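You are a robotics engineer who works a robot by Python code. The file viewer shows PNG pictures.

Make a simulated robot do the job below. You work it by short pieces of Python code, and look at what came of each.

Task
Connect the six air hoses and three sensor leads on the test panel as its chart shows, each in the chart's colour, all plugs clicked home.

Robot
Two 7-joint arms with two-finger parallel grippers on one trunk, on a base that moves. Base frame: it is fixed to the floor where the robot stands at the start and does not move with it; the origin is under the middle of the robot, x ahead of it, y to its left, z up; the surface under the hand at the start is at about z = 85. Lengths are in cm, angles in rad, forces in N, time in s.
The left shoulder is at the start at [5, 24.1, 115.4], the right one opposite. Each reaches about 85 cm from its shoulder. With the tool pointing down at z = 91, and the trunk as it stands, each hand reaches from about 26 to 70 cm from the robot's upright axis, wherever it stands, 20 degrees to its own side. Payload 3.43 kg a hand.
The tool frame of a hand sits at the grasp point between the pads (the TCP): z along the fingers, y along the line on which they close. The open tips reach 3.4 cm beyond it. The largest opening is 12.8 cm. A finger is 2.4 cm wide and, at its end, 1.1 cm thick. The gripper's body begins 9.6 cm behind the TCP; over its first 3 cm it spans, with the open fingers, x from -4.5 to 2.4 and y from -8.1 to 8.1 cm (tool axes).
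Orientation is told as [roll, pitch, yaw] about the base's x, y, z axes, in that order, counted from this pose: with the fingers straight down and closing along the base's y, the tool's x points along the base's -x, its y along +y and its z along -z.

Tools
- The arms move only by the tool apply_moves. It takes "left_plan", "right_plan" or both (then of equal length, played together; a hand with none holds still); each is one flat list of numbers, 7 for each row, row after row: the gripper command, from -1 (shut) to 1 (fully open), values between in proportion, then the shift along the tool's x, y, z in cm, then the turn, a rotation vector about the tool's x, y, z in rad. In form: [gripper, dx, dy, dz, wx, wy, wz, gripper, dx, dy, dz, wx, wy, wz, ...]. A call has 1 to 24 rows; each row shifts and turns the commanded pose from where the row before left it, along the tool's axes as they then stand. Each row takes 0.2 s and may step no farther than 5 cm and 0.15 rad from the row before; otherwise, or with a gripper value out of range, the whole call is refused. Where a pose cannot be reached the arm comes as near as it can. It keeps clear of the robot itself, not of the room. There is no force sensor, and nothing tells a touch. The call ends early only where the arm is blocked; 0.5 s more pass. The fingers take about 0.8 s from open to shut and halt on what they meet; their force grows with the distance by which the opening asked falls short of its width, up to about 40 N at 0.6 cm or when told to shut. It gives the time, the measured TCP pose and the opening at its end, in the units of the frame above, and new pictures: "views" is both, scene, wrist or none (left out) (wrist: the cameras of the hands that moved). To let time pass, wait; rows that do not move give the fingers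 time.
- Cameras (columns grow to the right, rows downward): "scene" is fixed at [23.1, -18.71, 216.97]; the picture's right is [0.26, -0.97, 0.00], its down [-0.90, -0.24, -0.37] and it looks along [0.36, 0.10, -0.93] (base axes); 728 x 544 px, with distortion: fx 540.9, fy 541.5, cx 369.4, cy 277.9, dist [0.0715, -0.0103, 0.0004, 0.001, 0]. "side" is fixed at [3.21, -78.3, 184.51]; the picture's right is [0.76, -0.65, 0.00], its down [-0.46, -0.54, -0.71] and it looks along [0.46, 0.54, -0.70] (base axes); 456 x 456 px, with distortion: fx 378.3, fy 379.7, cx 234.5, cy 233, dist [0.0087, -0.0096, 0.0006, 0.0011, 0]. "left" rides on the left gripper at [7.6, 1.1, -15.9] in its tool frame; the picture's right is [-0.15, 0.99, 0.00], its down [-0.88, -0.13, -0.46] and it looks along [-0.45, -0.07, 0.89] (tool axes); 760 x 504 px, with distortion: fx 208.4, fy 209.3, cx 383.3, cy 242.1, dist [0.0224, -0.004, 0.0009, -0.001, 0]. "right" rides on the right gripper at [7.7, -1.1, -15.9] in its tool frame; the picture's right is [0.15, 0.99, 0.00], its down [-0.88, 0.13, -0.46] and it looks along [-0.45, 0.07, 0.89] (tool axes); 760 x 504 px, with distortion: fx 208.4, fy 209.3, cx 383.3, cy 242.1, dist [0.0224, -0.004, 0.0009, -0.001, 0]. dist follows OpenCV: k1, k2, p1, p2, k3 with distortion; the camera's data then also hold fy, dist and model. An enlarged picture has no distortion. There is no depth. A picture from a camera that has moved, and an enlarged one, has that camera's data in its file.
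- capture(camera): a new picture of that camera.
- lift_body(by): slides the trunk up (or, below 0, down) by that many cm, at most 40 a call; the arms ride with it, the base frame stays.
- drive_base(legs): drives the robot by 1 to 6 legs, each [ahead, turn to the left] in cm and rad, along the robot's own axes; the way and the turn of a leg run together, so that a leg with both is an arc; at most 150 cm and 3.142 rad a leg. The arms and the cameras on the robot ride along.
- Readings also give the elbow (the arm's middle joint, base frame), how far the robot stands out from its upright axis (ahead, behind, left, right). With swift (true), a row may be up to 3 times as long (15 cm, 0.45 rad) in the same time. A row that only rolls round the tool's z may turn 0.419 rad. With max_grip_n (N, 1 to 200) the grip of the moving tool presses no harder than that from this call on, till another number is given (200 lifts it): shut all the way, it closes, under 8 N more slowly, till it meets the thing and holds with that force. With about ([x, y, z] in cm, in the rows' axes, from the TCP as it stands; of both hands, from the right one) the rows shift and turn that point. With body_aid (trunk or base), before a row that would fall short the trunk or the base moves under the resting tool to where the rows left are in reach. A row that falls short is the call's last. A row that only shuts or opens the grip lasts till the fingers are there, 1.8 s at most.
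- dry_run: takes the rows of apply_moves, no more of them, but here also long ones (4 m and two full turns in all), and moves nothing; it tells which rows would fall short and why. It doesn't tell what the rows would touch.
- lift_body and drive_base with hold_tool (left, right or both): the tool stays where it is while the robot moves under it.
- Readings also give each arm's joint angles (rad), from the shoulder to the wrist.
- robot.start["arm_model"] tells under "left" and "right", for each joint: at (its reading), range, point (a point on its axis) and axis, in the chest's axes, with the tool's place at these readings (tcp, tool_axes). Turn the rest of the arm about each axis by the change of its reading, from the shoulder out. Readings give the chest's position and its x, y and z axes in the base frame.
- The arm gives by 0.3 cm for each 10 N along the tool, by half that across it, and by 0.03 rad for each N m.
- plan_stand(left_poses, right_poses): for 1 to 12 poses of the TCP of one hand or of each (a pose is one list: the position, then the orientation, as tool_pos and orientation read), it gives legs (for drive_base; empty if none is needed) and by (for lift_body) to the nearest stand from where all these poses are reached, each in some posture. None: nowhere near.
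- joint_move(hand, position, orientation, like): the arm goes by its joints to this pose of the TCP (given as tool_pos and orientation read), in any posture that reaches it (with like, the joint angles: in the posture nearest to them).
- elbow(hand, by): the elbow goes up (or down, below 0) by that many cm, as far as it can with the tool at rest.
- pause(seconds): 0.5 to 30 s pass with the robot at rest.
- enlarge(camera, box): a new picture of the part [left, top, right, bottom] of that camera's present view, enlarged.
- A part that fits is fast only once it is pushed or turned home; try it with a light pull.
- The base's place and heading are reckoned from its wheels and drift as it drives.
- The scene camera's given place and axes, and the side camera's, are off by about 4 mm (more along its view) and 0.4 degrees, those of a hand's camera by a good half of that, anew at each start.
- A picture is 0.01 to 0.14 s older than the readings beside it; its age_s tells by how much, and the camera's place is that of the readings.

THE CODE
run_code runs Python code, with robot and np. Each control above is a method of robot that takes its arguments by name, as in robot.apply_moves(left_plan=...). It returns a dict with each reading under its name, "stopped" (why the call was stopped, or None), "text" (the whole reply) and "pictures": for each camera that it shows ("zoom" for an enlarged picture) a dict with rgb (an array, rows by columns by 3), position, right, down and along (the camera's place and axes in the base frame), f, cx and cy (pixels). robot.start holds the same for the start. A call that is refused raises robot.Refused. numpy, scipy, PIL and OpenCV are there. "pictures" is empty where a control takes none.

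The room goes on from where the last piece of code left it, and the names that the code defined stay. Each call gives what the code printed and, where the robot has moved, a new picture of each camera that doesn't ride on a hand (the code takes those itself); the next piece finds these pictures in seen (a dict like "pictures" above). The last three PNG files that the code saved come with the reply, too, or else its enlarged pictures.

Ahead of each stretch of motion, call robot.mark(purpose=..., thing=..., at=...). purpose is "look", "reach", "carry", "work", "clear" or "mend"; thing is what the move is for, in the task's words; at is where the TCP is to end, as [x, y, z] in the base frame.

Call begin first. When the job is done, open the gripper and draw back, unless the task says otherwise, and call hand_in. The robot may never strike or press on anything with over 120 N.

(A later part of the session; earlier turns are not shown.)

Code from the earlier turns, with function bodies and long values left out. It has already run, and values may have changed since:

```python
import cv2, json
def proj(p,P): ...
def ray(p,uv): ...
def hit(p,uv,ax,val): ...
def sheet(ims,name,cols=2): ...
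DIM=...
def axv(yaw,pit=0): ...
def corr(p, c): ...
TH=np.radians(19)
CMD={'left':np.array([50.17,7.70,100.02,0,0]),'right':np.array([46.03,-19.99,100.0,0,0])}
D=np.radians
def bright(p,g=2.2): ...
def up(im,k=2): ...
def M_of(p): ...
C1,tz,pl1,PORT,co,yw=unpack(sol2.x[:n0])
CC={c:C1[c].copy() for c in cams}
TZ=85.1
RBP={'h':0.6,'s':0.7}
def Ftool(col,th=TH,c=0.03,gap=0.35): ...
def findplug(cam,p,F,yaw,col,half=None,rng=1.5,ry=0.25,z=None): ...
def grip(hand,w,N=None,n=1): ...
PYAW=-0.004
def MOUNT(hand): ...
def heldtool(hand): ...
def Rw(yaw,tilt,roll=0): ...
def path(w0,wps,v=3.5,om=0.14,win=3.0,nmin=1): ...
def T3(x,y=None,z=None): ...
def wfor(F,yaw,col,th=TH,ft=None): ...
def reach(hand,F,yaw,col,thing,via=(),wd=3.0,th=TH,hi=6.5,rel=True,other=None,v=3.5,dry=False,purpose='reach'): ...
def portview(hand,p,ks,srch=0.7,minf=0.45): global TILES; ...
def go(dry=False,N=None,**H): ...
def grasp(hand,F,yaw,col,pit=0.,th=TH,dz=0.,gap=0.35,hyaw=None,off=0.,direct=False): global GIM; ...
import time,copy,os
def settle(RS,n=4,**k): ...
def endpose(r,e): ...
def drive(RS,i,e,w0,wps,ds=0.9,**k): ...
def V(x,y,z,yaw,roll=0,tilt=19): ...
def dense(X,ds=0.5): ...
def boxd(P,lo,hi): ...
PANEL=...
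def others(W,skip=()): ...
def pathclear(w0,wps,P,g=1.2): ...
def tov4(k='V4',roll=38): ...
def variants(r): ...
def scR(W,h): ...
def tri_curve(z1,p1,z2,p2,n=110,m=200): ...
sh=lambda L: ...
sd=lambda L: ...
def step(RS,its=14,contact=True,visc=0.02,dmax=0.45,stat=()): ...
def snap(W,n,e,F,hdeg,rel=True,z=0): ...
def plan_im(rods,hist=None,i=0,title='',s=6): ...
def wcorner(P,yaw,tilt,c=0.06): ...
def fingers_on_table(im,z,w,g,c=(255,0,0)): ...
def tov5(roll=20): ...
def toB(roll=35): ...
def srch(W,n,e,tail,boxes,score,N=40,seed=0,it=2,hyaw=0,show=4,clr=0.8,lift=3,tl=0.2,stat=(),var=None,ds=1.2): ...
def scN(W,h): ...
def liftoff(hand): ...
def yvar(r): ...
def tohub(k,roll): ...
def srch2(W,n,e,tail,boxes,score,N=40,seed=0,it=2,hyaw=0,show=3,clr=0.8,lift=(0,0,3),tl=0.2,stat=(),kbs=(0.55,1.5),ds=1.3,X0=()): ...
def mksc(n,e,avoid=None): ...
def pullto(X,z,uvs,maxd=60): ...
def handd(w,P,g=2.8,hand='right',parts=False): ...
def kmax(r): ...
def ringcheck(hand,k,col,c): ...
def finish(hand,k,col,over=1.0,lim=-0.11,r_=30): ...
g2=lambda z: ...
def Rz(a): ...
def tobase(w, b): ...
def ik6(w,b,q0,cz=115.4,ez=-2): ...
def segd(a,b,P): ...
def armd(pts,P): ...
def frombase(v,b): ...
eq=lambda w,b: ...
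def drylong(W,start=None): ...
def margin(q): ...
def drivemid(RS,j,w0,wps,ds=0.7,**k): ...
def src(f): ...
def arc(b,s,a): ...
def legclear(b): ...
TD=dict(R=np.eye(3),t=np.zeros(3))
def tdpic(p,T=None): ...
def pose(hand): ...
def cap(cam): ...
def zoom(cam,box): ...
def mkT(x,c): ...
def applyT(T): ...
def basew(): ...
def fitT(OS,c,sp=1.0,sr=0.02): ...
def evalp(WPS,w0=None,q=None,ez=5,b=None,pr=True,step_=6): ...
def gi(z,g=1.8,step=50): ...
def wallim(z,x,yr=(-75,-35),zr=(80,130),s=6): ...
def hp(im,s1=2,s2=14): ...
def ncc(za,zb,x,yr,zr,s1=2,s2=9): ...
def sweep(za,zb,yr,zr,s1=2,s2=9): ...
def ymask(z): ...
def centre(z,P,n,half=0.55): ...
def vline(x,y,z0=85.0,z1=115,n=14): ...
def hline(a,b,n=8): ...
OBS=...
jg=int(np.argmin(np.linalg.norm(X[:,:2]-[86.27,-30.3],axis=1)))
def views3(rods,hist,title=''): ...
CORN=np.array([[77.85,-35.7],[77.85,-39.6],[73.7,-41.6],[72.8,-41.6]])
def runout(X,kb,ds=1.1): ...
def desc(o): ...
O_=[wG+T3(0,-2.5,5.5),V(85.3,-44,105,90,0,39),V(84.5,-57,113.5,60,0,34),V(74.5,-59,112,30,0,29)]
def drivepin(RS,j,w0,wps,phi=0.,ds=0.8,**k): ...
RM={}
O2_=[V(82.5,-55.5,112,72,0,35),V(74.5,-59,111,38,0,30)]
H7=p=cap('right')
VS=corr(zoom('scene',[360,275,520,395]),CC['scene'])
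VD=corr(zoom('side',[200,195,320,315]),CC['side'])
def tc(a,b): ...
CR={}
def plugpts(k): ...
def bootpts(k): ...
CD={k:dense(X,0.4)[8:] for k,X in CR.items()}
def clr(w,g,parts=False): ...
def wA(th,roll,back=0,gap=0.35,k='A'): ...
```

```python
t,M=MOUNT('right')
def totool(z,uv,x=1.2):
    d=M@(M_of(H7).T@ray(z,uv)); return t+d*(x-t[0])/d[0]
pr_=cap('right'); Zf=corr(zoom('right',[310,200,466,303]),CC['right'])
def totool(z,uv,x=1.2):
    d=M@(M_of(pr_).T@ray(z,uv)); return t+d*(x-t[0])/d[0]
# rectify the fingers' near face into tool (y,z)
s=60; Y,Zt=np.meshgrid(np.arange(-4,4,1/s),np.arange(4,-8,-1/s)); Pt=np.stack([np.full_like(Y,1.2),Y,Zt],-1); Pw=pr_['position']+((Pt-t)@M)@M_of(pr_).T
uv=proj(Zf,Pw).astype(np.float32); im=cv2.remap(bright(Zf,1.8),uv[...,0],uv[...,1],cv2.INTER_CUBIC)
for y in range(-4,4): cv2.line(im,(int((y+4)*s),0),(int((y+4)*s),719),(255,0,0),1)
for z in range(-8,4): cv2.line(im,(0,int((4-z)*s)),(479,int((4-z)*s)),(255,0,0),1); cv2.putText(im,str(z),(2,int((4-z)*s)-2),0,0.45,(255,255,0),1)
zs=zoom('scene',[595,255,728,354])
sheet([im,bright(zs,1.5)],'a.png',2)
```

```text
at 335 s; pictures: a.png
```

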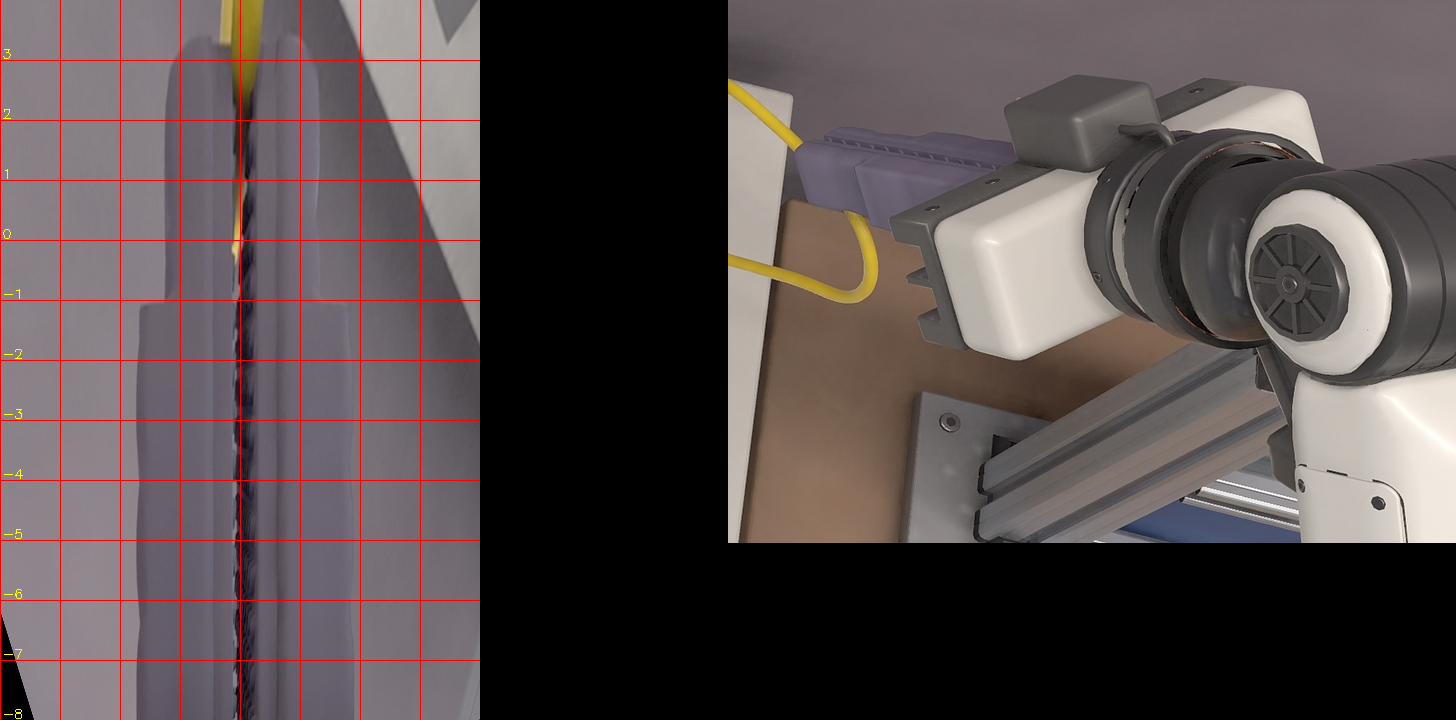

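```python
def handd(w,P,g=2.8,hand='right',parts=False):
    T=(P-w[:3])@Rw(*w[3:]); A=T.copy(); A[:,1]=np.abs(A[:,1]); sy=-1.1 if hand=='right' else 1.1
    d=dict(tip=boxd(A,[-1.2,g/2,-1.05],[1.2,g/2+1.15,3.4]),fin=boxd(A,[-1.25,g/2,-9.6],[1.25,g/2+1.75,-1.05]),hous=boxd(T,[-2.7,-6.4,-18],[2.5,6.4,-9.6]),bulge=boxd(T,[-4.6,-5.5,-18],[-2.4,2.5,-9.6]),wrist=np.maximum(np.hypot(T[:,0],T[:,1])-4.8,np.maximum(T[:,2]+18,-36-T[:,2])),cam=boxd(T,[2.5,sy-1.7,-20],[10.3,sy+1.7,-15.5]))
    return {k:round(float(v.min()),1) for k,v in d.items()} if parts else min(v.min() for v in d.values())
for th in (19,24,28,32):
    for roll in (48,51,54,57,60):
        d=clr(wA(th,roll),1.35); d2=clr(wA(th,roll),2.2); d3=clr(wA(th,roll,2.2),1.35)
        print(th,roll,' '.join('%s %.1f/%.1f/%.1f'%(k,d[k],d2[k],d3[k]) for k in ('Bp','B','Cp','C','STOPp','STOP','POUR','panel')),handd(wA(th,roll),CD['STOP'],1.35,parts=True))
```

```text
19 48 Bp 0.3/-0.0/0.8 B 0.6/0.2/0.5 Cp 3.6/3.2/4.1 C 3.7/3.3/2.7 STOPp -0.5/-0.5/1.6 STOP -0.6/-0.6/0.1 POUR 4.0/4.0/4.7 panel 0.5/0.5/2.7 {'tip': 8.4, 'fin': 2.5, 'hous': -0.3, 'bulge': 2.7, 'wrist': 8.1, 'cam': 7.3}
19 51 Bp 0.1/-0.3/0.6 B 0.4/-0.0/0.3 Cp 3.2/2.8/3.8 C 3.4/2.9/2.4 STOPp -0.2/-0.2/1.6 STOP -0.3/-0.3/0.4 POUR 4.6/4.6/5.2 panel 0.5/0.5/2.7 {'tip': 8.4, 'fin': 3.1, 'hous': -0.0, 'bulge': 3.4, 'wrist': 8.4, 'cam': 7.8}
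19 54 Bp -0.2/-0.5/0.4 B 0.2/-0.2/0.1 Cp 2.9/2.4/3.4 C 3.0/2.5/2.1 STOPp 0.2/0.2/1.7 STOP -0.0/-0.0/0.7 POUR 5.2/5.2/5.8 panel 0.5/0.5/2.7 {'tip': 8.5, 'fin': 3.7, 'hous': 0.3, 'bulge': 4.1, 'wrist': 8.7, 'cam': 8.4}
19 57 Bp -0.4/-0.7/0.3 B -0.0/-0.5/-0.1 Cp 2.5/2.1/3.1 C 2.5/2.1/1.8 STOPp 0.8/0.8/2.0 STOP 0.4/0.4/1.1 POUR 5.8/5.8/6.2 panel 0.5/0.5/2.7 {'tip': 8.5, 'fin': 4.3, 'hous': 0.7, 'bulge': 4.8, 'wrist': 9.0, 'cam': 9.0}
19 60 Bp -0.7/-0.8/0.2 B -0.3/-0.7/-0.3 Cp 2.1/1.7/2.8 C 2.1/1.7/1.4 STOPp 1.5/1.5/2.4 STOP 1.1/1.1/1.7 POUR 6.4/6.4/6.5 panel 0.5/0.5/2.7 {'tip': 8.6, 'fin': 4.8, 'hous': 1.4, 'bulge': 5.4, 'wrist': 9.3, 'cam': 9.6}
24 48 Bp 0.4/0.0/1.0 B 0.6/0.1/0.4 Cp 3.7/3.3/4.3 C 3.5/3.1/2.3 STOPp 0.5/0.5/2.7 STOP -0.5/-0.5/0.4 POUR 3.9/3.9/4.7 panel 0.5/0.5/2.7 {'tip': 8.2, 'fin': 2.4, 'hous': -0.2, 'bulge': 2.7, 'wrist': 8.2, 'cam': 7.4}
24 51 Bp 0.1/-0.2/0.9 B 0.4/-0.1/0.2 Cp 3.4/3.0/4.0 C 3.1/2.7/2.1 STOPp 0.5/0.5/2.7 STOP -0.3/-0.3/0.6 POUR 4.4/4.4/5.2 panel 0.5/0.5/2.7 {'tip': 8.2, 'fin': 3.0, 'hous': 0.0, 'bulge': 3.3, 'wrist': 8.4, 'cam': 7.9}
24 54 Bp -0.1/-0.4/0.7 B 0.2/-0.3/0.0 Cp 3.0/2.6/3.7 C 2.7/2.3/1.8 STOPp 0.7/0.7/2.8 STOP 0.0/0.0/0.9 POUR 5.0/5.0/5.7 panel 0.5/0.5/2.7 {'tip': 8.3, 'fin': 3.5, 'hous': 0.3, 'bulge': 4.0, 'wrist': 8.7, 'cam': 8.4}
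24 57 Bp -0.4/-0.6/0.6 B -0.1/-0.5/-0.2 Cp 2.6/2.2/3.5 C 2.3/1.9/1.4 STOPp 1.1/1.1/2.9 STOP 0.4/0.4/1.3 POUR 5.5/5.5/6.0 panel 0.5/0.5/2.7 {'tip': 8.3, 'fin': 4.1, 'hous': 0.7, 'bulge': 4.7, 'wrist': 9.0, 'cam': 9.0}
24 60 Bp -0.6/-0.8/0.6 B -0.3/-0.7/-0.3 Cp 2.2/1.8/3.2 C 1.9/1.5/1.1 STOPp 1.7/1.7/3.3 STOP 1.0/1.0/1.8 POUR 6.1/6.1/6.3 panel 0.5/0.5/2.7 {'tip': 8.4, 'fin': 4.6, 'hous': 1.3, 'bulge': 5.4, 'wrist': 9.4, 'cam': 9.6}
28 48 Bp 0.5/0.1/1.3 B 0.6/0.1/0.4 Cp 3.8/3.4/4.5 C 3.2/2.8/2.0 STOPp 1.4/1.4/3.2 STOP -0.4/-0.4/0.6 POUR 3.8/3.8/4.7 panel 0.5/0.5/2.7 {'tip': 8.1, 'fin': 2.3, 'hous': -0.1, 'bulge': 2.6, 'wrist': 8.3, 'cam': 7.5}
28 51 Bp 0.2/-0.2/1.1 B 0.4/-0.1/0.2 Cp 3.5/3.1/4.3 C 2.9/2.5/1.7 STOPp 1.4/1.4/3.6 STOP -0.2/-0.2/0.9 POUR 4.2/4.2/5.2 panel 0.5/0.5/2.7 {'tip': 8.1, 'fin': 2.8, 'hous': 0.1, 'bulge': 3.3, 'wrist': 8.5, 'cam': 8.0}
28 54 Bp -0.0/-0.4/1.0 B 0.1/-0.3/0.0 Cp 3.1/2.7/4.0 C 2.5/2.1/1.4 STOPp 1.4/1.4/3.6 STOP 0.1/0.1/1.1 POUR 4.8/4.8/5.6 panel 0.5/0.5/2.7 {'tip': 8.1, 'fin': 3.4, 'hous': 0.4, 'bulge': 3.9, 'wrist': 8.8, 'cam': 8.5}
28 57 Bp -0.2/-0.6/0.9 B -0.1/-0.5/-0.2 Cp 2.7/2.3/3.8 C 2.1/1.7/1.2 STOPp 1.7/1.7/3.7 STOP 0.5/0.5/1.5 POUR 5.3/5.3/5.8 panel 0.5/0.5/2.7 {'tip': 8.2, 'fin': 3.9, 'hous': 0.8, 'bulge': 4.6, 'wrist': 9.1, 'cam': 9.0}
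28 60 Bp -0.4/-0.8/0.8 B -0.3/-0.7/-0.4 Cp 2.4/2.0/3.6 C 1.7/1.3/0.8 STOPp 2.1/2.1/4.0 STOP 1.0/1.0/1.9 POUR 5.8/5.8/6.1 panel 0.5/0.5/2.7 {'tip': 8.2, 'fin': 4.4, 'hous': 1.3, 'bulge': 5.3, 'wrist': 9.4, 'cam': 9.5}
32 48 Bp 0.5/0.1/1.4 B 0.5/0.1/0.4 Cp 3.9/3.5/4.7 C 2.9/2.6/1.7 STOPp 2.2/2.2/3.8 STOP -0.3/-0.3/0.9 POUR 3.6/3.6/4.7 panel 0.5/0.5/2.7 {'tip': 8.0, 'fin': 2.2, 'hous': 0.0, 'bulge': 2.5, 'wrist': 8.4, 'cam': 7.6}
32 51 Bp 0.3/-0.2/1.3 B 0.3/-0.1/0.2 Cp 3.6/3.2/4.5 C 2.6/2.2/1.4 STOPp 2.2/2.2/4.3 STOP -0.1/-0.1/1.1 POUR 4.0/4.0/5.1 panel 0.5/0.5/2.7 {'tip': 8.0, 'fin': 2.7, 'hous': 0.2, 'bulge': 3.2, 'wrist': 8.6, 'cam': 8.0}
32 54 Bp 0.0/-0.4/1.2 B 0.1/-0.3/-0.0 Cp 3.3/2.9/4.3 C 2.2/1.9/1.1 STOPp 2.2/2.2/4.4 STOP 0.2/0.2/1.4 POUR 4.5/4.5/5.4 panel 0.5/0.5/2.7 {'tip': 8.0, 'fin': 3.2, 'hous': 0.5, 'bulge': 3.8, 'wrist': 8.9, 'cam': 8.5}
32 57 Bp -0.2/-0.6/1.1 B -0.1/-0.5/-0.2 Cp 2.9/2.6/4.1 C 1.9/1.5/0.9 STOPp 2.4/2.4/4.5 STOP 0.5/0.5/1.7 POUR 5.0/5.0/5.7 panel 0.5/0.5/2.7 {'tip': 8.1, 'fin': 3.7, 'hous': 0.8, 'bulge': 4.5, 'wrist': 9.2, 'cam': 9.0}
32 60 Bp -0.4/-0.8/1.0 B -0.3/-0.7/-0.4 Cp 2.6/2.3/3.9 C 1.5/1.1/0.5 STOPp 2.7/2.7/4.7 STOP 1.0/1.0/2.1 POUR 5.5/5.5/6.0 panel 0.5/0.5/2.7 {'tip': 8.1, 'fin': 4.2, 'hous': 1.3, 'bulge': 5.2, 'wrist': 9.5, 'cam': 9.5}
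at 335 s; pictures: none, as the robot has not moved
```

```python
STA=[dense(X,2.0) for X in CR.values()]
WL={}
def laysim(kb,L_):
    RS=[copy.deepcopy(RM[kb])]; h=drivepin(RS,jg,O_[1],O2_,stat=OBS); h=drivepin(RS,jg,O2_[-1],L_[:-1],stat=OBS); h+=drivepin(RS,jg,L_[-2],L_[-1:],phi=D(50),stat=OBS); RS[0].pop('cm'); settle(RS,8); return RS[0],h
ims=[]
for L_ in ([V(64,-59,107,22,0,27),V(53,-56,99,8,0,24),V(42,-53,90,0,0,21)],[V(64,-60,107,22,0,27),V(53,-57,99,0,0,24),V(42,-50,90,-12,0,22)]):
    print(drylong(path(CMD['right'],L_,2.5,0.14,2.5)))
    for kb in RM:
        r_,h=laysim(kb,L_); print([(np.round(endpose(r_,e)[0][:2],1),round(endpose(r_,e)[1])) for e in(0,1)]); ims.append(views3([r_],h)); WL[len(WL)]=r_
sheet(ims,'a.png',2)
```

```text
every row is in reach
[(array([ 69.5, -50.9]), 4), (array([ 68.7, -47.5]), 3)]
[(array([ 69.4, -51.3]), 4), (array([ 68.6, -47.7]), 1)]
every row is in reach
[(array([ 69.6, -51.7]), -3), (array([ 69.5, -48.1]), -3)]
[(array([ 69.5, -52.5]), -5), (array([ 69.4, -48.7]), -7)]
at 335 s; pictures: scene, side, a.png
```

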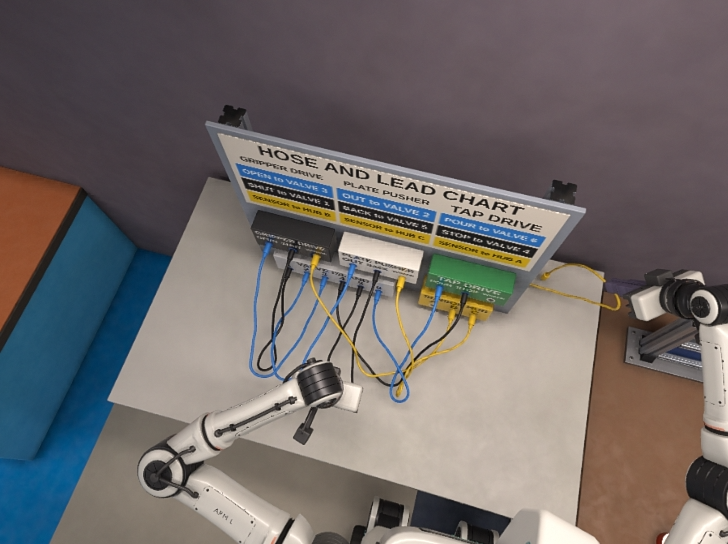

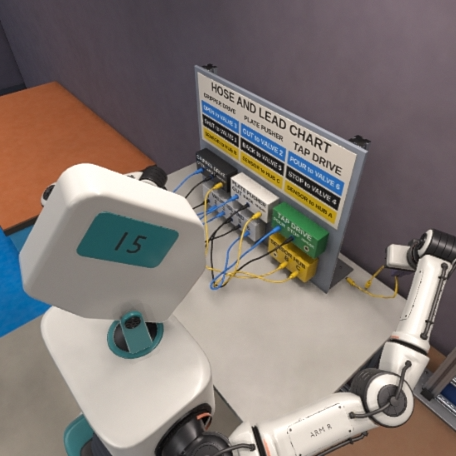

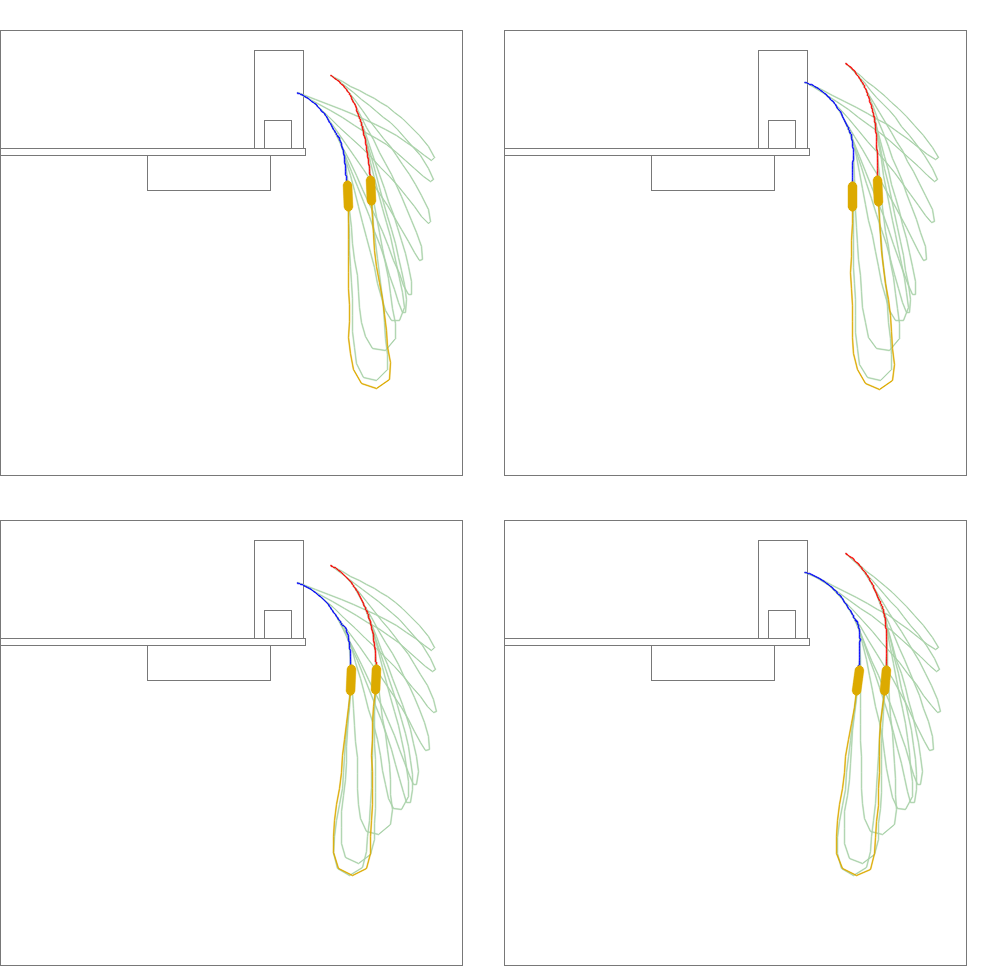

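```python
VAR=[[V(66,-60,105,10,0,30),V(54,-57,96,-10,0,27),V(42,-52,89.5,-12,0,22)],
     [V(66,-60,107,0,0,30),V(54,-57,99,-22,0,27),V(42,-51,89.5,-25,0,22)],
     [V(64,-60,101,15,0,32),V(53,-57,93,0,0,27),V(42,-52,89.5,-8,0,22)],
     [V(64,-57,103,5,0,32),V(53,-54,95,-12,0,27),V(42,-51,89.5,-15,0,22)]]
WL={}
for i,L_ in enumerate(VAR):
    out=[]
    for kb in RM:
        r_,h=laysim(kb,L_); WL[i,kb]=r_; A=np.array([dense(q[0]) for q in h]); out.append(([(np.round(endpose(r_,e)[0][:2],1).tolist(),round(endpose(r_,e)[1])) for e in(0,1)],np.linalg.norm(A[:,:,None,:2]-CORN,axis=-1).min().round(1)))
    print(i,out,drylong(path(CMD['right'],L_,2.5,0.14,2.5))[:200])
```

```text
0 [([([69.7, -52.5], 0), ([69.6, -48.2], 2)], np.float64(3.8)), ([([69.6, -54.1], -4), ([69.6, -49.4], -3)], np.float64(5.4))] every row is in reach
1 [([([69.6, -54.1], -4), ([70.4, -48.6], 1)], np.float64(4.0)), ([([69.1, -56.8], -11), ([70.2, -50.6], -6)], np.float64(5.5))] every row is in reach
2 [([([69.7, -51.8], 1), ([69.4, -48.5], 0)], np.float64(3.7)), ([([69.6, -52.8], -1), ([69.3, -49.6], -5)], np.float64(5.2))] every row is in reach
3 [([([69.7, -51.0], 2), ([69.8, -46.7], 3)], np.float64(3.3)), ([([69.7, -52.8], -3), ([69.7, -48.0], -2)], np.float64(4.9))] every row is in reach
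at 335 s; pictures: scene, side
```

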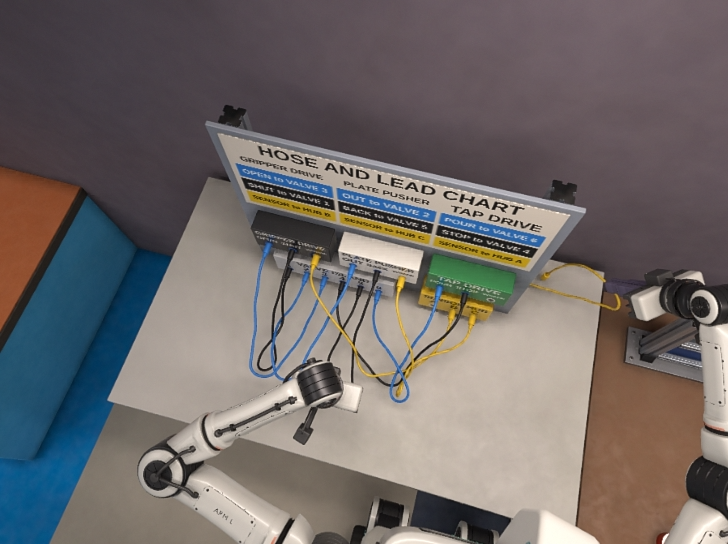

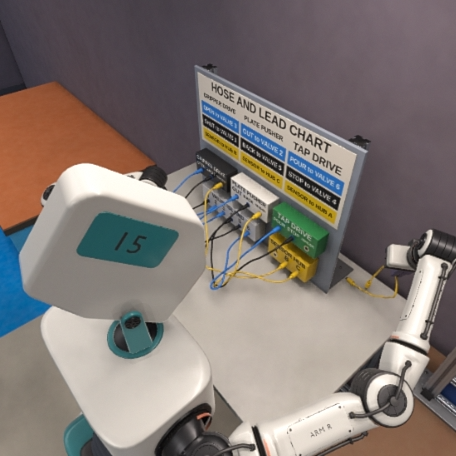

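```python
LAYW=[V(65,-58,106,3,0,30),V(54,-55,98,-16,0,27),V(42,-51,89.6,-19,0,22)]
WL={kb:laysim(kb,LAYW)[0] for kb in RM}; print([[(np.round(endpose(r_,e)[0][:2],1).tolist(),round(endpose(r_,e)[1])) for e in(0,1)] for r_ in WL.values()])
THA=30; RA=49
def plugheld(w,th=THA):
    R=Rw(*w[3:]); F=w[:3]+R@Ftool('y',D(th)); a=R@np.array([-np.cos(D(th)),0,np.sin(D(th))]); return F[None]+np.linspace(-3.3,1.1,9)[:,None]*a
ALLC=np.vstack([CD[k] for k in ('B','C','STOP','POUR','PS')]); RIG=np.vstack([np.vstack([plugpts(k),bootpts(k)]) for k in('B','C','STOP','POUR')])
def pathrep(w0,W_,g=1.35):
    out=[]
    for w in path(w0,W_,1.0,0.04,3):
        P=plugheld(w); out.append([handd(w,RIG,g)-0.6,handd(w,np.vstack([CD['B'],CD['C']]),g)-0.24,handd(w,np.vstack([CD['STOP'],CD['POUR']]),g)-0.3,handd(w,PANEL,g),np.linalg.norm(P[:,None]-np.vstack([ALLC,RIG])[None],axis=2).min()-1.0])
    return np.array(out)
pre=wA(THA,RA,2.2)
for d1,r1 in (((-0.5,-3,2.2),52),((-0.8,-3.5,2.3),56),((-1,-4,2.6),58),((-1,-4,3.0),60),((-0.5,-4,2.6),62)):
    w1=wA(THA,r1,2.2)+T3(*d1); w2=wA(THA,r1-6,2.2)+T3(-1,-12,4.5); w3=wA(THA,25,2.2)+T3(0,-21,2)
    o=pathrep(w3,[w2,w1,pre]); print(d1,r1,o.min(0).round(1),'first',o[:-8].min(0).round(1))
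```

```text
[[([69.7, -52.0], 0), ([70.0, -47.0], 3)], [([69.6, -54.2], -6), ([69.9, -48.5], -2)]]
(-0.5, -3, 2.2) 52 [0.4 0.3 0.8 2.7 1.5] first [1.6 1.2 3.7 3.3 1.8]
(-0.8, -3.5, 2.3) 56 [0.3 0.3 0.8 2.7 1.4] first [1.7 1.3 4.1 3.4 1.8]
(-1, -4, 2.6) 58 [0.3 0.3 0.8 2.7 1.5] first [1.7 1.3 4.1 3.4 1.9]
(-1, -4, 3.0) 60 [0.5 0.3 0.8 2.7 1.8] first [1.8 1.3 3.9 3.4 2.2]
(-0.5, -4, 2.6) 62 [0.3 0.3 0.8 2.7 1.5] first [0.8 0.5 4.1 3.2 1.6]
at 335 s; pictures: none, as the robot has not moved
```

```python
BRD=[hline((73.0,-41.4,z),(73.0,-15,z),14) for z in (85.4,86.1)]+[hline((73.2,-41.4,85.5),(87.5,-41.2,85.5),7)]
def carryA(r0,e,mid,ds=1.0):
    r_=copy.deepcopy(r0); F,h,_=endpose(r_,e); w0=wfor([F[0],F[1],85.8],D(h),'y',D(THA)); W_=[w0+T3(0,0,3)]+mid+[wA(THA,51,2.2)+T3(-0.6,-3.2,2.4),pre,wA(THA,RA,0)]
    hist=drive([r_],0,e,w0,W_,ds=ds,stat=STA+BRD); return r_,hist,w0,W_
def im4(r_,h,t=''):
    im=views3([r_],h,t); s=7; f=lambda X:np.round(np.stack([(2-X[...,1])*s,(95-X[...,0])*s],-1)).astype(np.int32)
    for k,X in CR.items(): cv2.polylines(im,[f(X)],False,{'STOP':(0,0,0),'POUR':(40,120,230)}.get(k,(240,210,120)),1,cv2.LINE_AA)
    return im
ims=[]; RA_={}
mid=[V(62,-45,94,0,22,THA),wA(THA,44,2.2)+T3(-1,-11,4.6)]
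for e in (1,0):
    for kb in WL:
        r_,h,w0,W_=carryA(WL[kb],e,mid); RA_[e,kb]=r_; F,a,p_=endpose(r_,1-e); print(e,kb,F.round(1),round(a),round(p_),pathrep(w0,W_[:-1]).min(0).round(1)); ims.append(im4(r_,h,'e%d kb%.1f'%(e,kb)))
sheet(ims,'a.png',2)
```

```text
1 0.8 [ 68.8 -53.5  85.7] -36 2 [0.5 0.3 0.8 2.7 1.7]
1 1.6 [ 67.  -53.2  85.7] -42 2 [0.5 0.3 0.8 2.7 1.7]
0 0.8 [ 66.8 -48.1  85.7] -46 2 [0.5 0.3 0.8 2.7 1.7]
0 1.6 [ 64.  -42.2  85.7] -48 3 [0.5 0.3 0.8 2.7 1.7]
at 335 s; pictures: a.png
```

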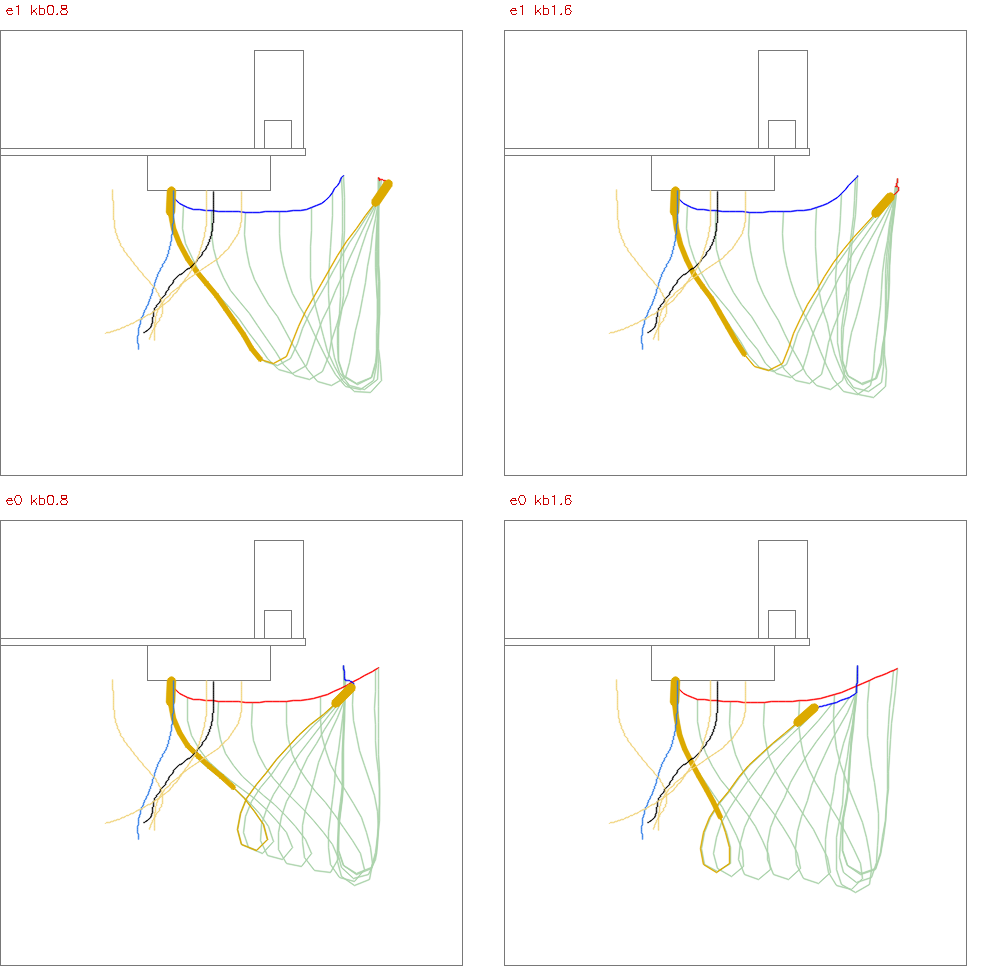

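```python
t=drylong(path(CMD['right'],LAYW,2.8,0.13,2.5)); print(t); assert 'every row' in t
robot.mark(purpose='carry',thing='third yellow sensor lead, to the free strip in front of the panel',at=LAYW[-1][:3].tolist())
r=go(right=dict(wps=LAYW[:2]+[(LAYW[2],2.4)],v=2.8,om=0.13,win=2.5))
zc=corr(zoom('scene',[470,280,680,437]),CC['scene']); zd=corr(zoom('side',[250,270,400,420]),CC['side']); p=cap('right')
sheet([gi(zc,1.4),gi(zd,1.4),bright(p,1.3)],'a.png',2)
```

```text
every row is in reach
right cmd [ 42.  -51.   89.6] [-19.  22.   0.] err [-0.03  0.09 -0.06] [-0.001, -0.001, 0.006] w 0.28 q [ 1.45  0.56 -1.6   2.35  1.1  -1.78  2.09] elb [37.14, -76.46, 111.75] t 339.5
at 340 s; pictures: scene, side, a.png
```

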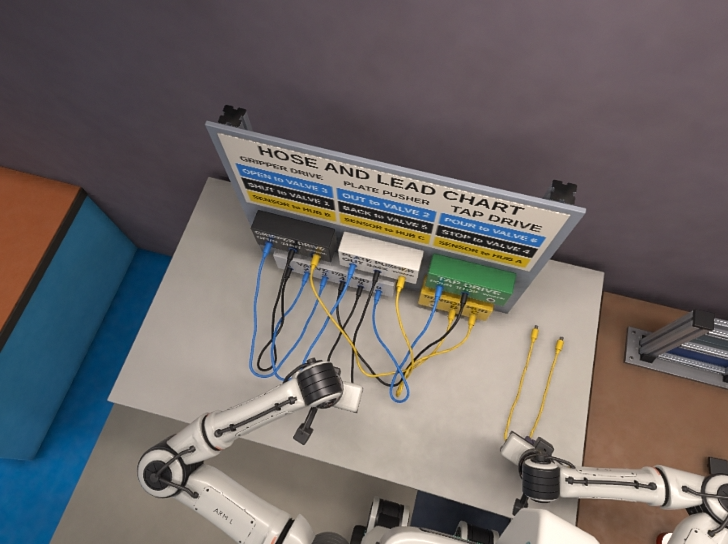

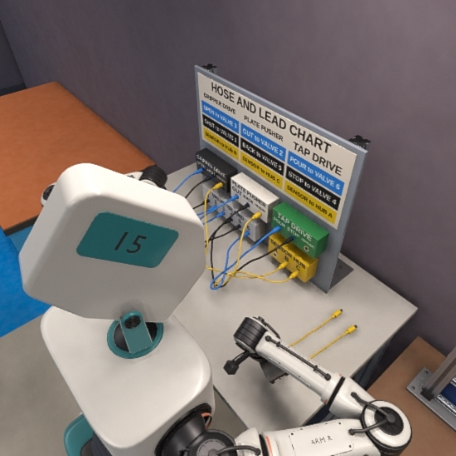

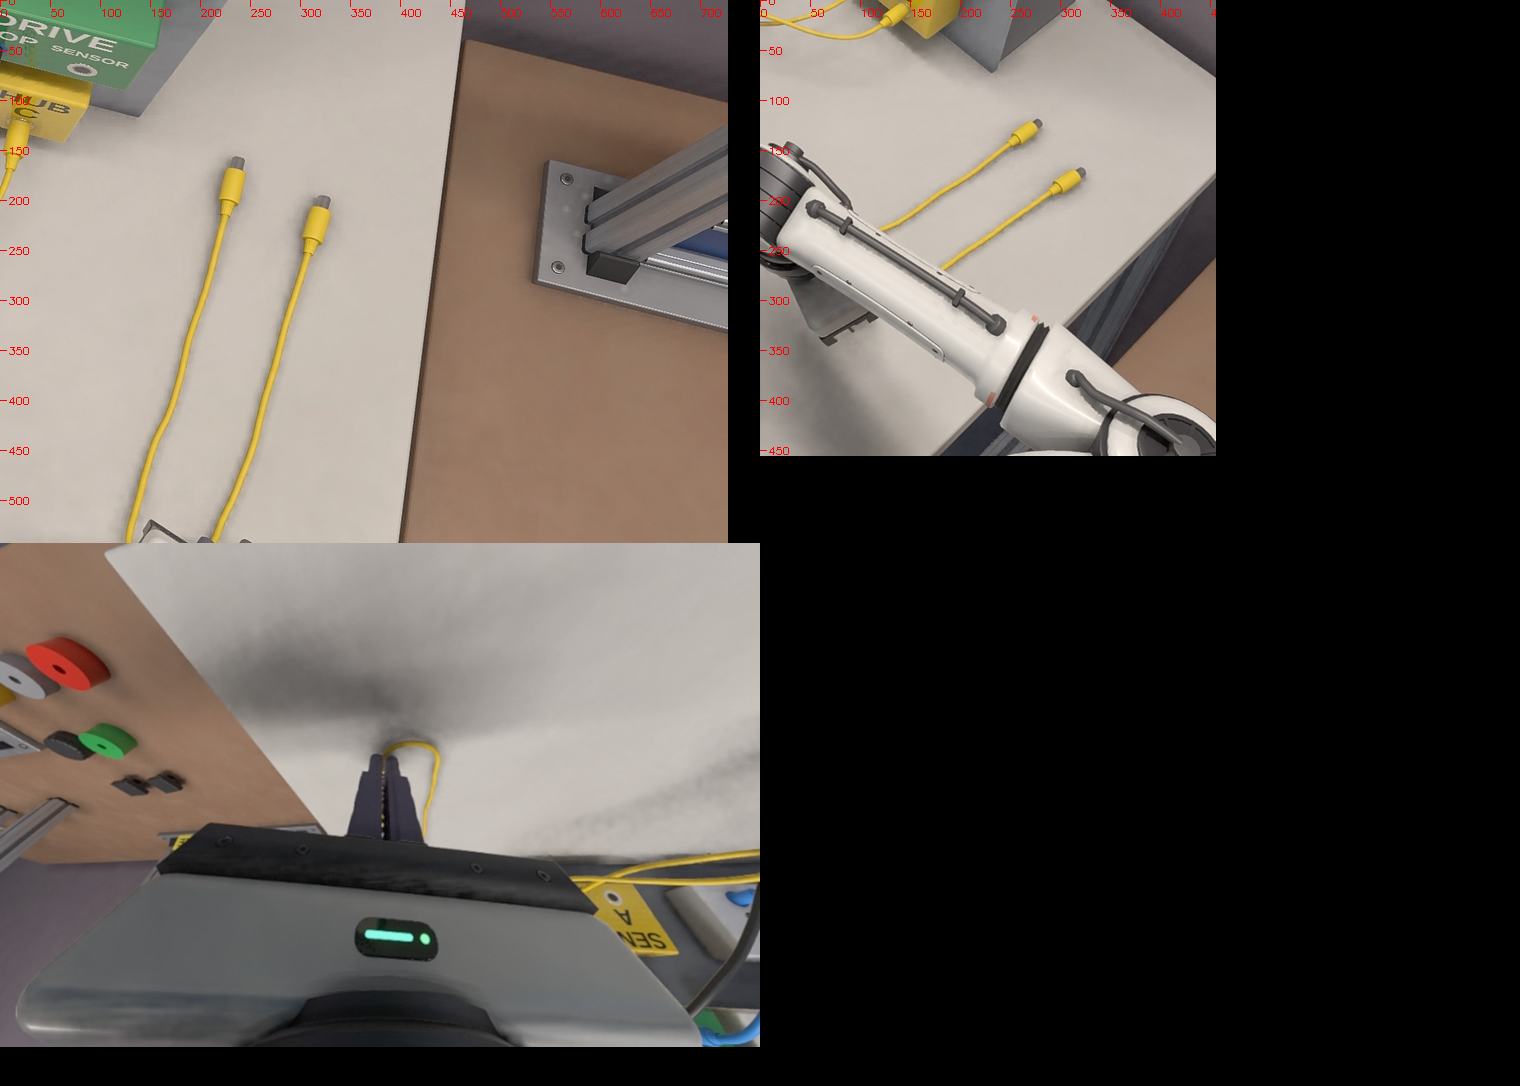

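```python
S0c=cap('scene'); D0c=cap('side')
F0=hit(zc,(236,169),2,85.8); Fb=hit(zc,(228,204),2,85.8); print(F0,Fb,hit(zc,(322,207),2,85.8))
x1,i1,_=findplug('scene',S0c,F0,0.0,'y'); x2,i2,_=findplug('side',D0c,x1[:3],x1[3],'y'); sheet([i1,i2],'a.png',2)
O3,tiles=portview('right',p,['A','V6','V5'],0.7); print({k:(v[2],(hit(v[0],v[1],0,PORT[k][0])-PORT[k]).round(2)) for k,v in O3.items()})
via=[CMD['right']+T3(0.5,0,3.5),V(53,-49,96,-8,0,27)]
reach('right',x1[:3],x1[3],'y','',via=via,wd=2.9,th=D(30),hi=5.5,rel=False,dry=True)
```

```text
[ 70.54 -48.72  85.8 ] [ 67.82 -48.55  85.8 ] [ 69.33 -55.05  85.8 ]
scene plug [ 70.33 -48.69  85.8 ] -4.0 res 0.19
side plug [ 70.35 -48.68  85.8 ] -3.7 res 0.2
{'A': (1.0, array([ 0.  , -0.05,  0.1 ])), 'V6': (0.68, array([0.  , 0.1 , 0.08]))}
rows 12 every row is in reach
at 340 s; pictures: scene, side, a.png
```

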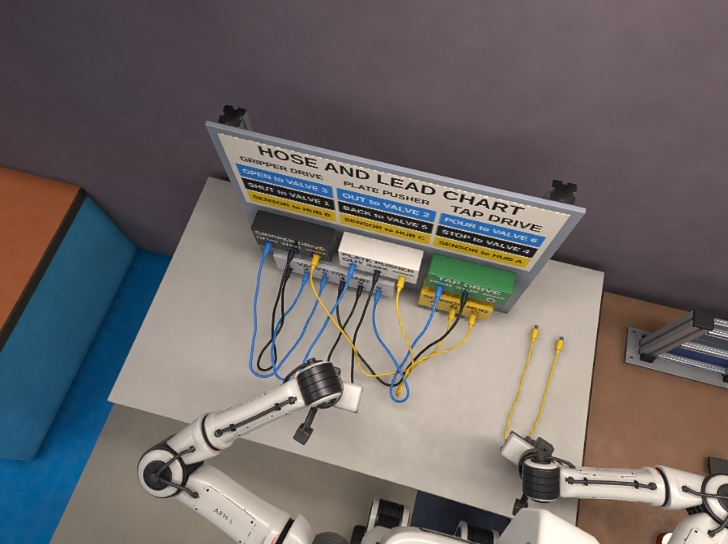

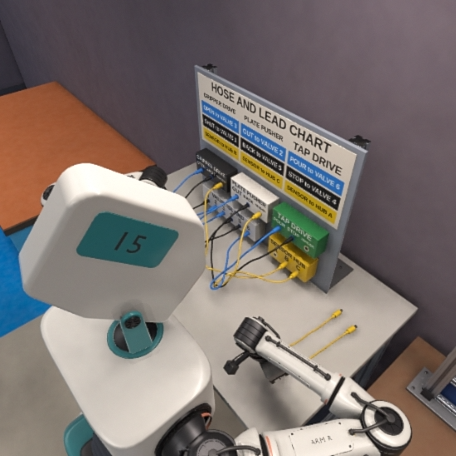

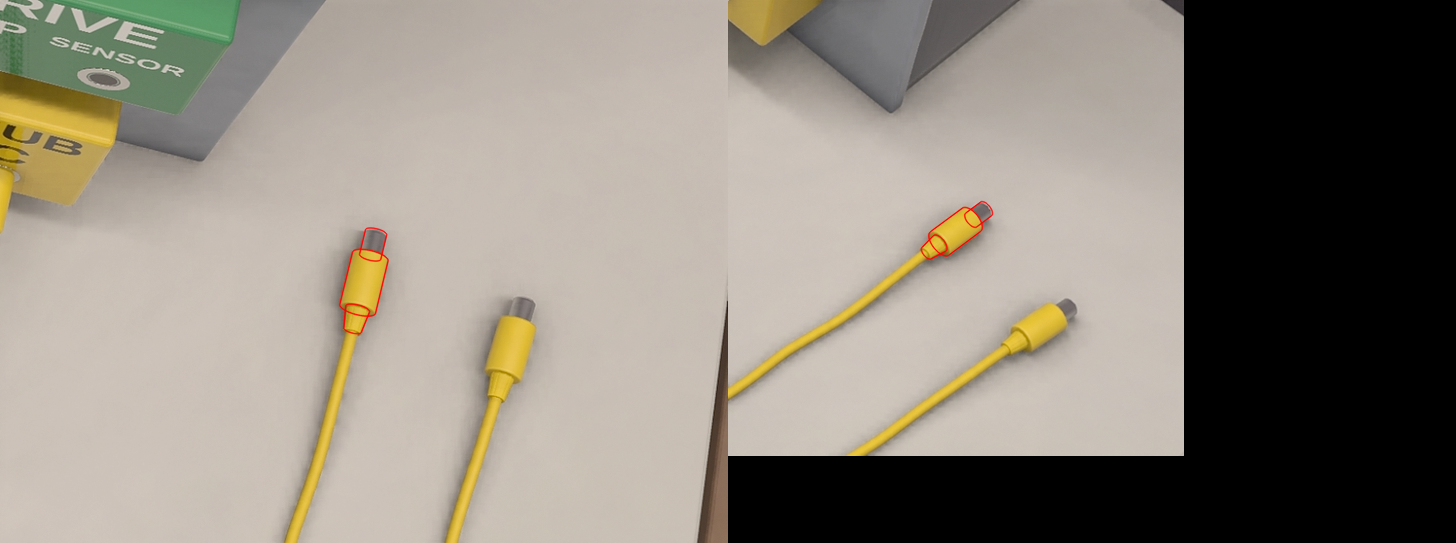

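```python
applyT(dict(R=np.eye(3),t=np.array([0,0,-TD['t'][2]])))
robot.mark(purpose='clear',thing='third yellow sensor lead, laid on the table',at=(CMD['right'][:3]+[0.5,0,3.5]).tolist())
grip('right',2.9)
via=[(CMD['right']+T3(0.5,0,3.2),2.5),V(53,-49,95.5,-8,0,27)]
wg=wfor([x1[0],x1[1],TZ+0.7],x1[3],'y',D(30))
robot.mark(purpose='reach',thing='left plug of the third yellow sensor lead',at=wg[:3].tolist())
r=go(right=dict(wps=via+[wg+T3(-0.5,0,5.2),(wg+T3(0,0,3.3),2)],v=3.5,om=0.148,win=2.5))
p=cap('right'); x3,i3,_=findplug('right',p,x1[:3],x1[3],'y'); x4,i4,_=findplug('side',cap('side'),x1[:3],x1[3],'y'); sheet([i3,i4],'a.png',2)
```

```text
right cmd [ 42.   -51.    89.51] [-19.  22.   0.] err [-0.16 -0.    0.02] [-0.001, -0.001, 0.008] w 2.96 q [ 1.45  0.56 -1.6   2.35  1.1  -1.78  2.09] elb [37.06, -76.37, 111.57] t 340.9
right cmd [ 67.25 -48.48  91.97] [-4.02 30.    0.  ] err [-0.08  0.03 -0.05] [0.002, 0.001, -0.001] w 2.96 q [ 1.54  0.42 -1.6   1.52  1.05 -1.35  1.25] elb [39.14, -72.22, 113.72] t 343.7
right plug [ 70.34 -49.01  85.8 ] -3.7 res 0.43
side plug [ 69.87 -47.99  85.8 ] -18.9 res 0.51
at 344 s; pictures: scene, side, a.png
```

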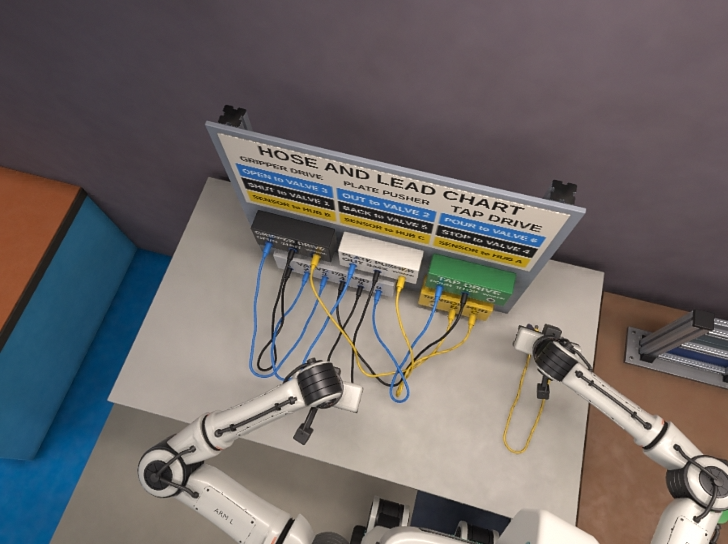

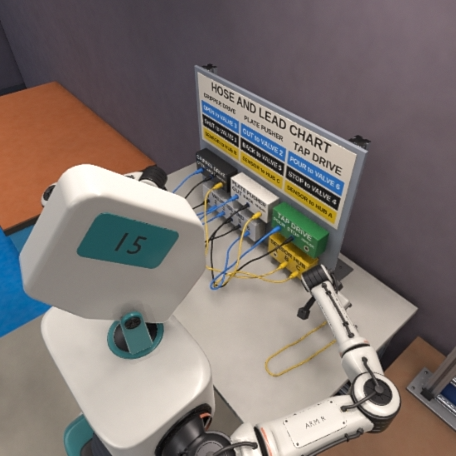

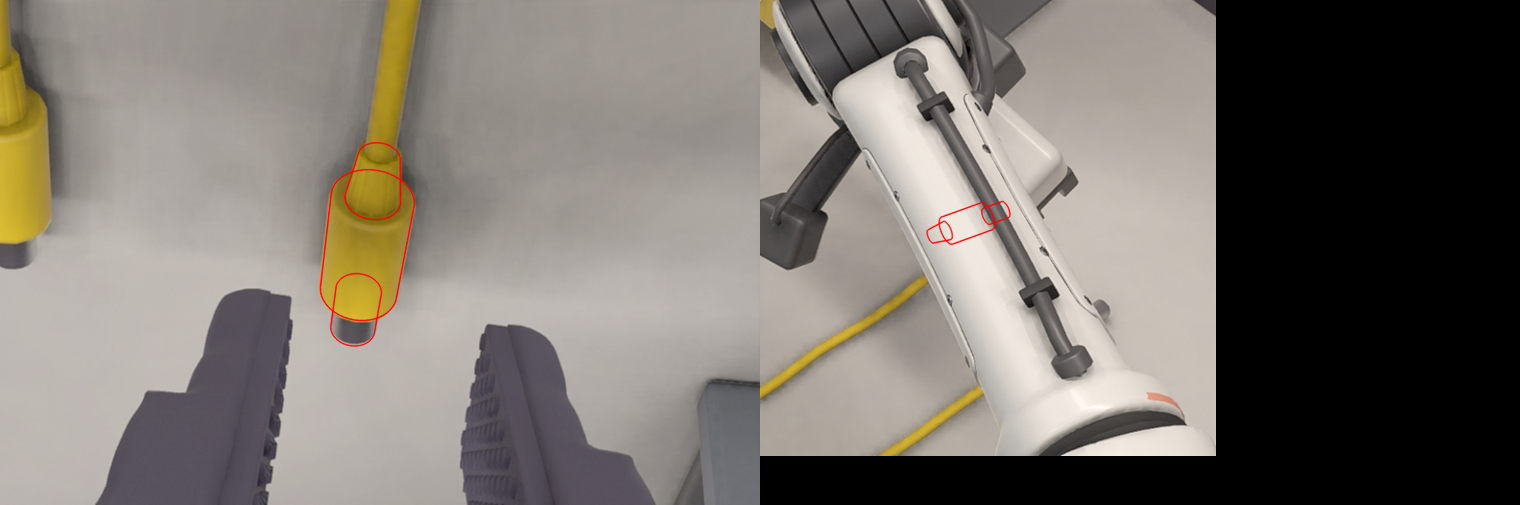

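```python
out=grasp('right',x3[:3],x3[3],'y',th=D(30),gap=0.3)
print(heldtool('right'),Ftool('y',D(30),gap=0.3))
```

```text
right cmd [ 67.31 -48.82  88.67] [-3.69 30.    0.  ] err [-0.21  0.13  0.03] [0.002, 0.002, 0.0] w 2.96 q [ 1.48  0.43 -1.62  1.51  1.   -1.29  1.26] elb [38.83, -72.72, 111.9] t 345.0
at grasp [0.14 0.16 0.  ] 0.04392241277506609 0.5074817449042203
in tool [-1.37  0.01  4.14] [-0.87 -0.    0.5 ] nominal [-1.24  0.    4.03]
held [-1.36  0.07  4.12]
right cmd [ 67.31 -48.82  88.67] [-3.69 30.    0.  ] err [-0.21  0.15  0.01] [0.002, 0.001, 0.003] w 1.32 q [ 1.48  0.43 -1.62  1.51  1.   -1.29  1.26] elb [38.83, -72.72, 111.9] t 345.7
(array([-1.36,  0.07,  4.12]), array([-0.87, -0.  ,  0.5 ])) [-1.19  0.    4.01]
at 346 s; pictures: scene, side, b.png
```

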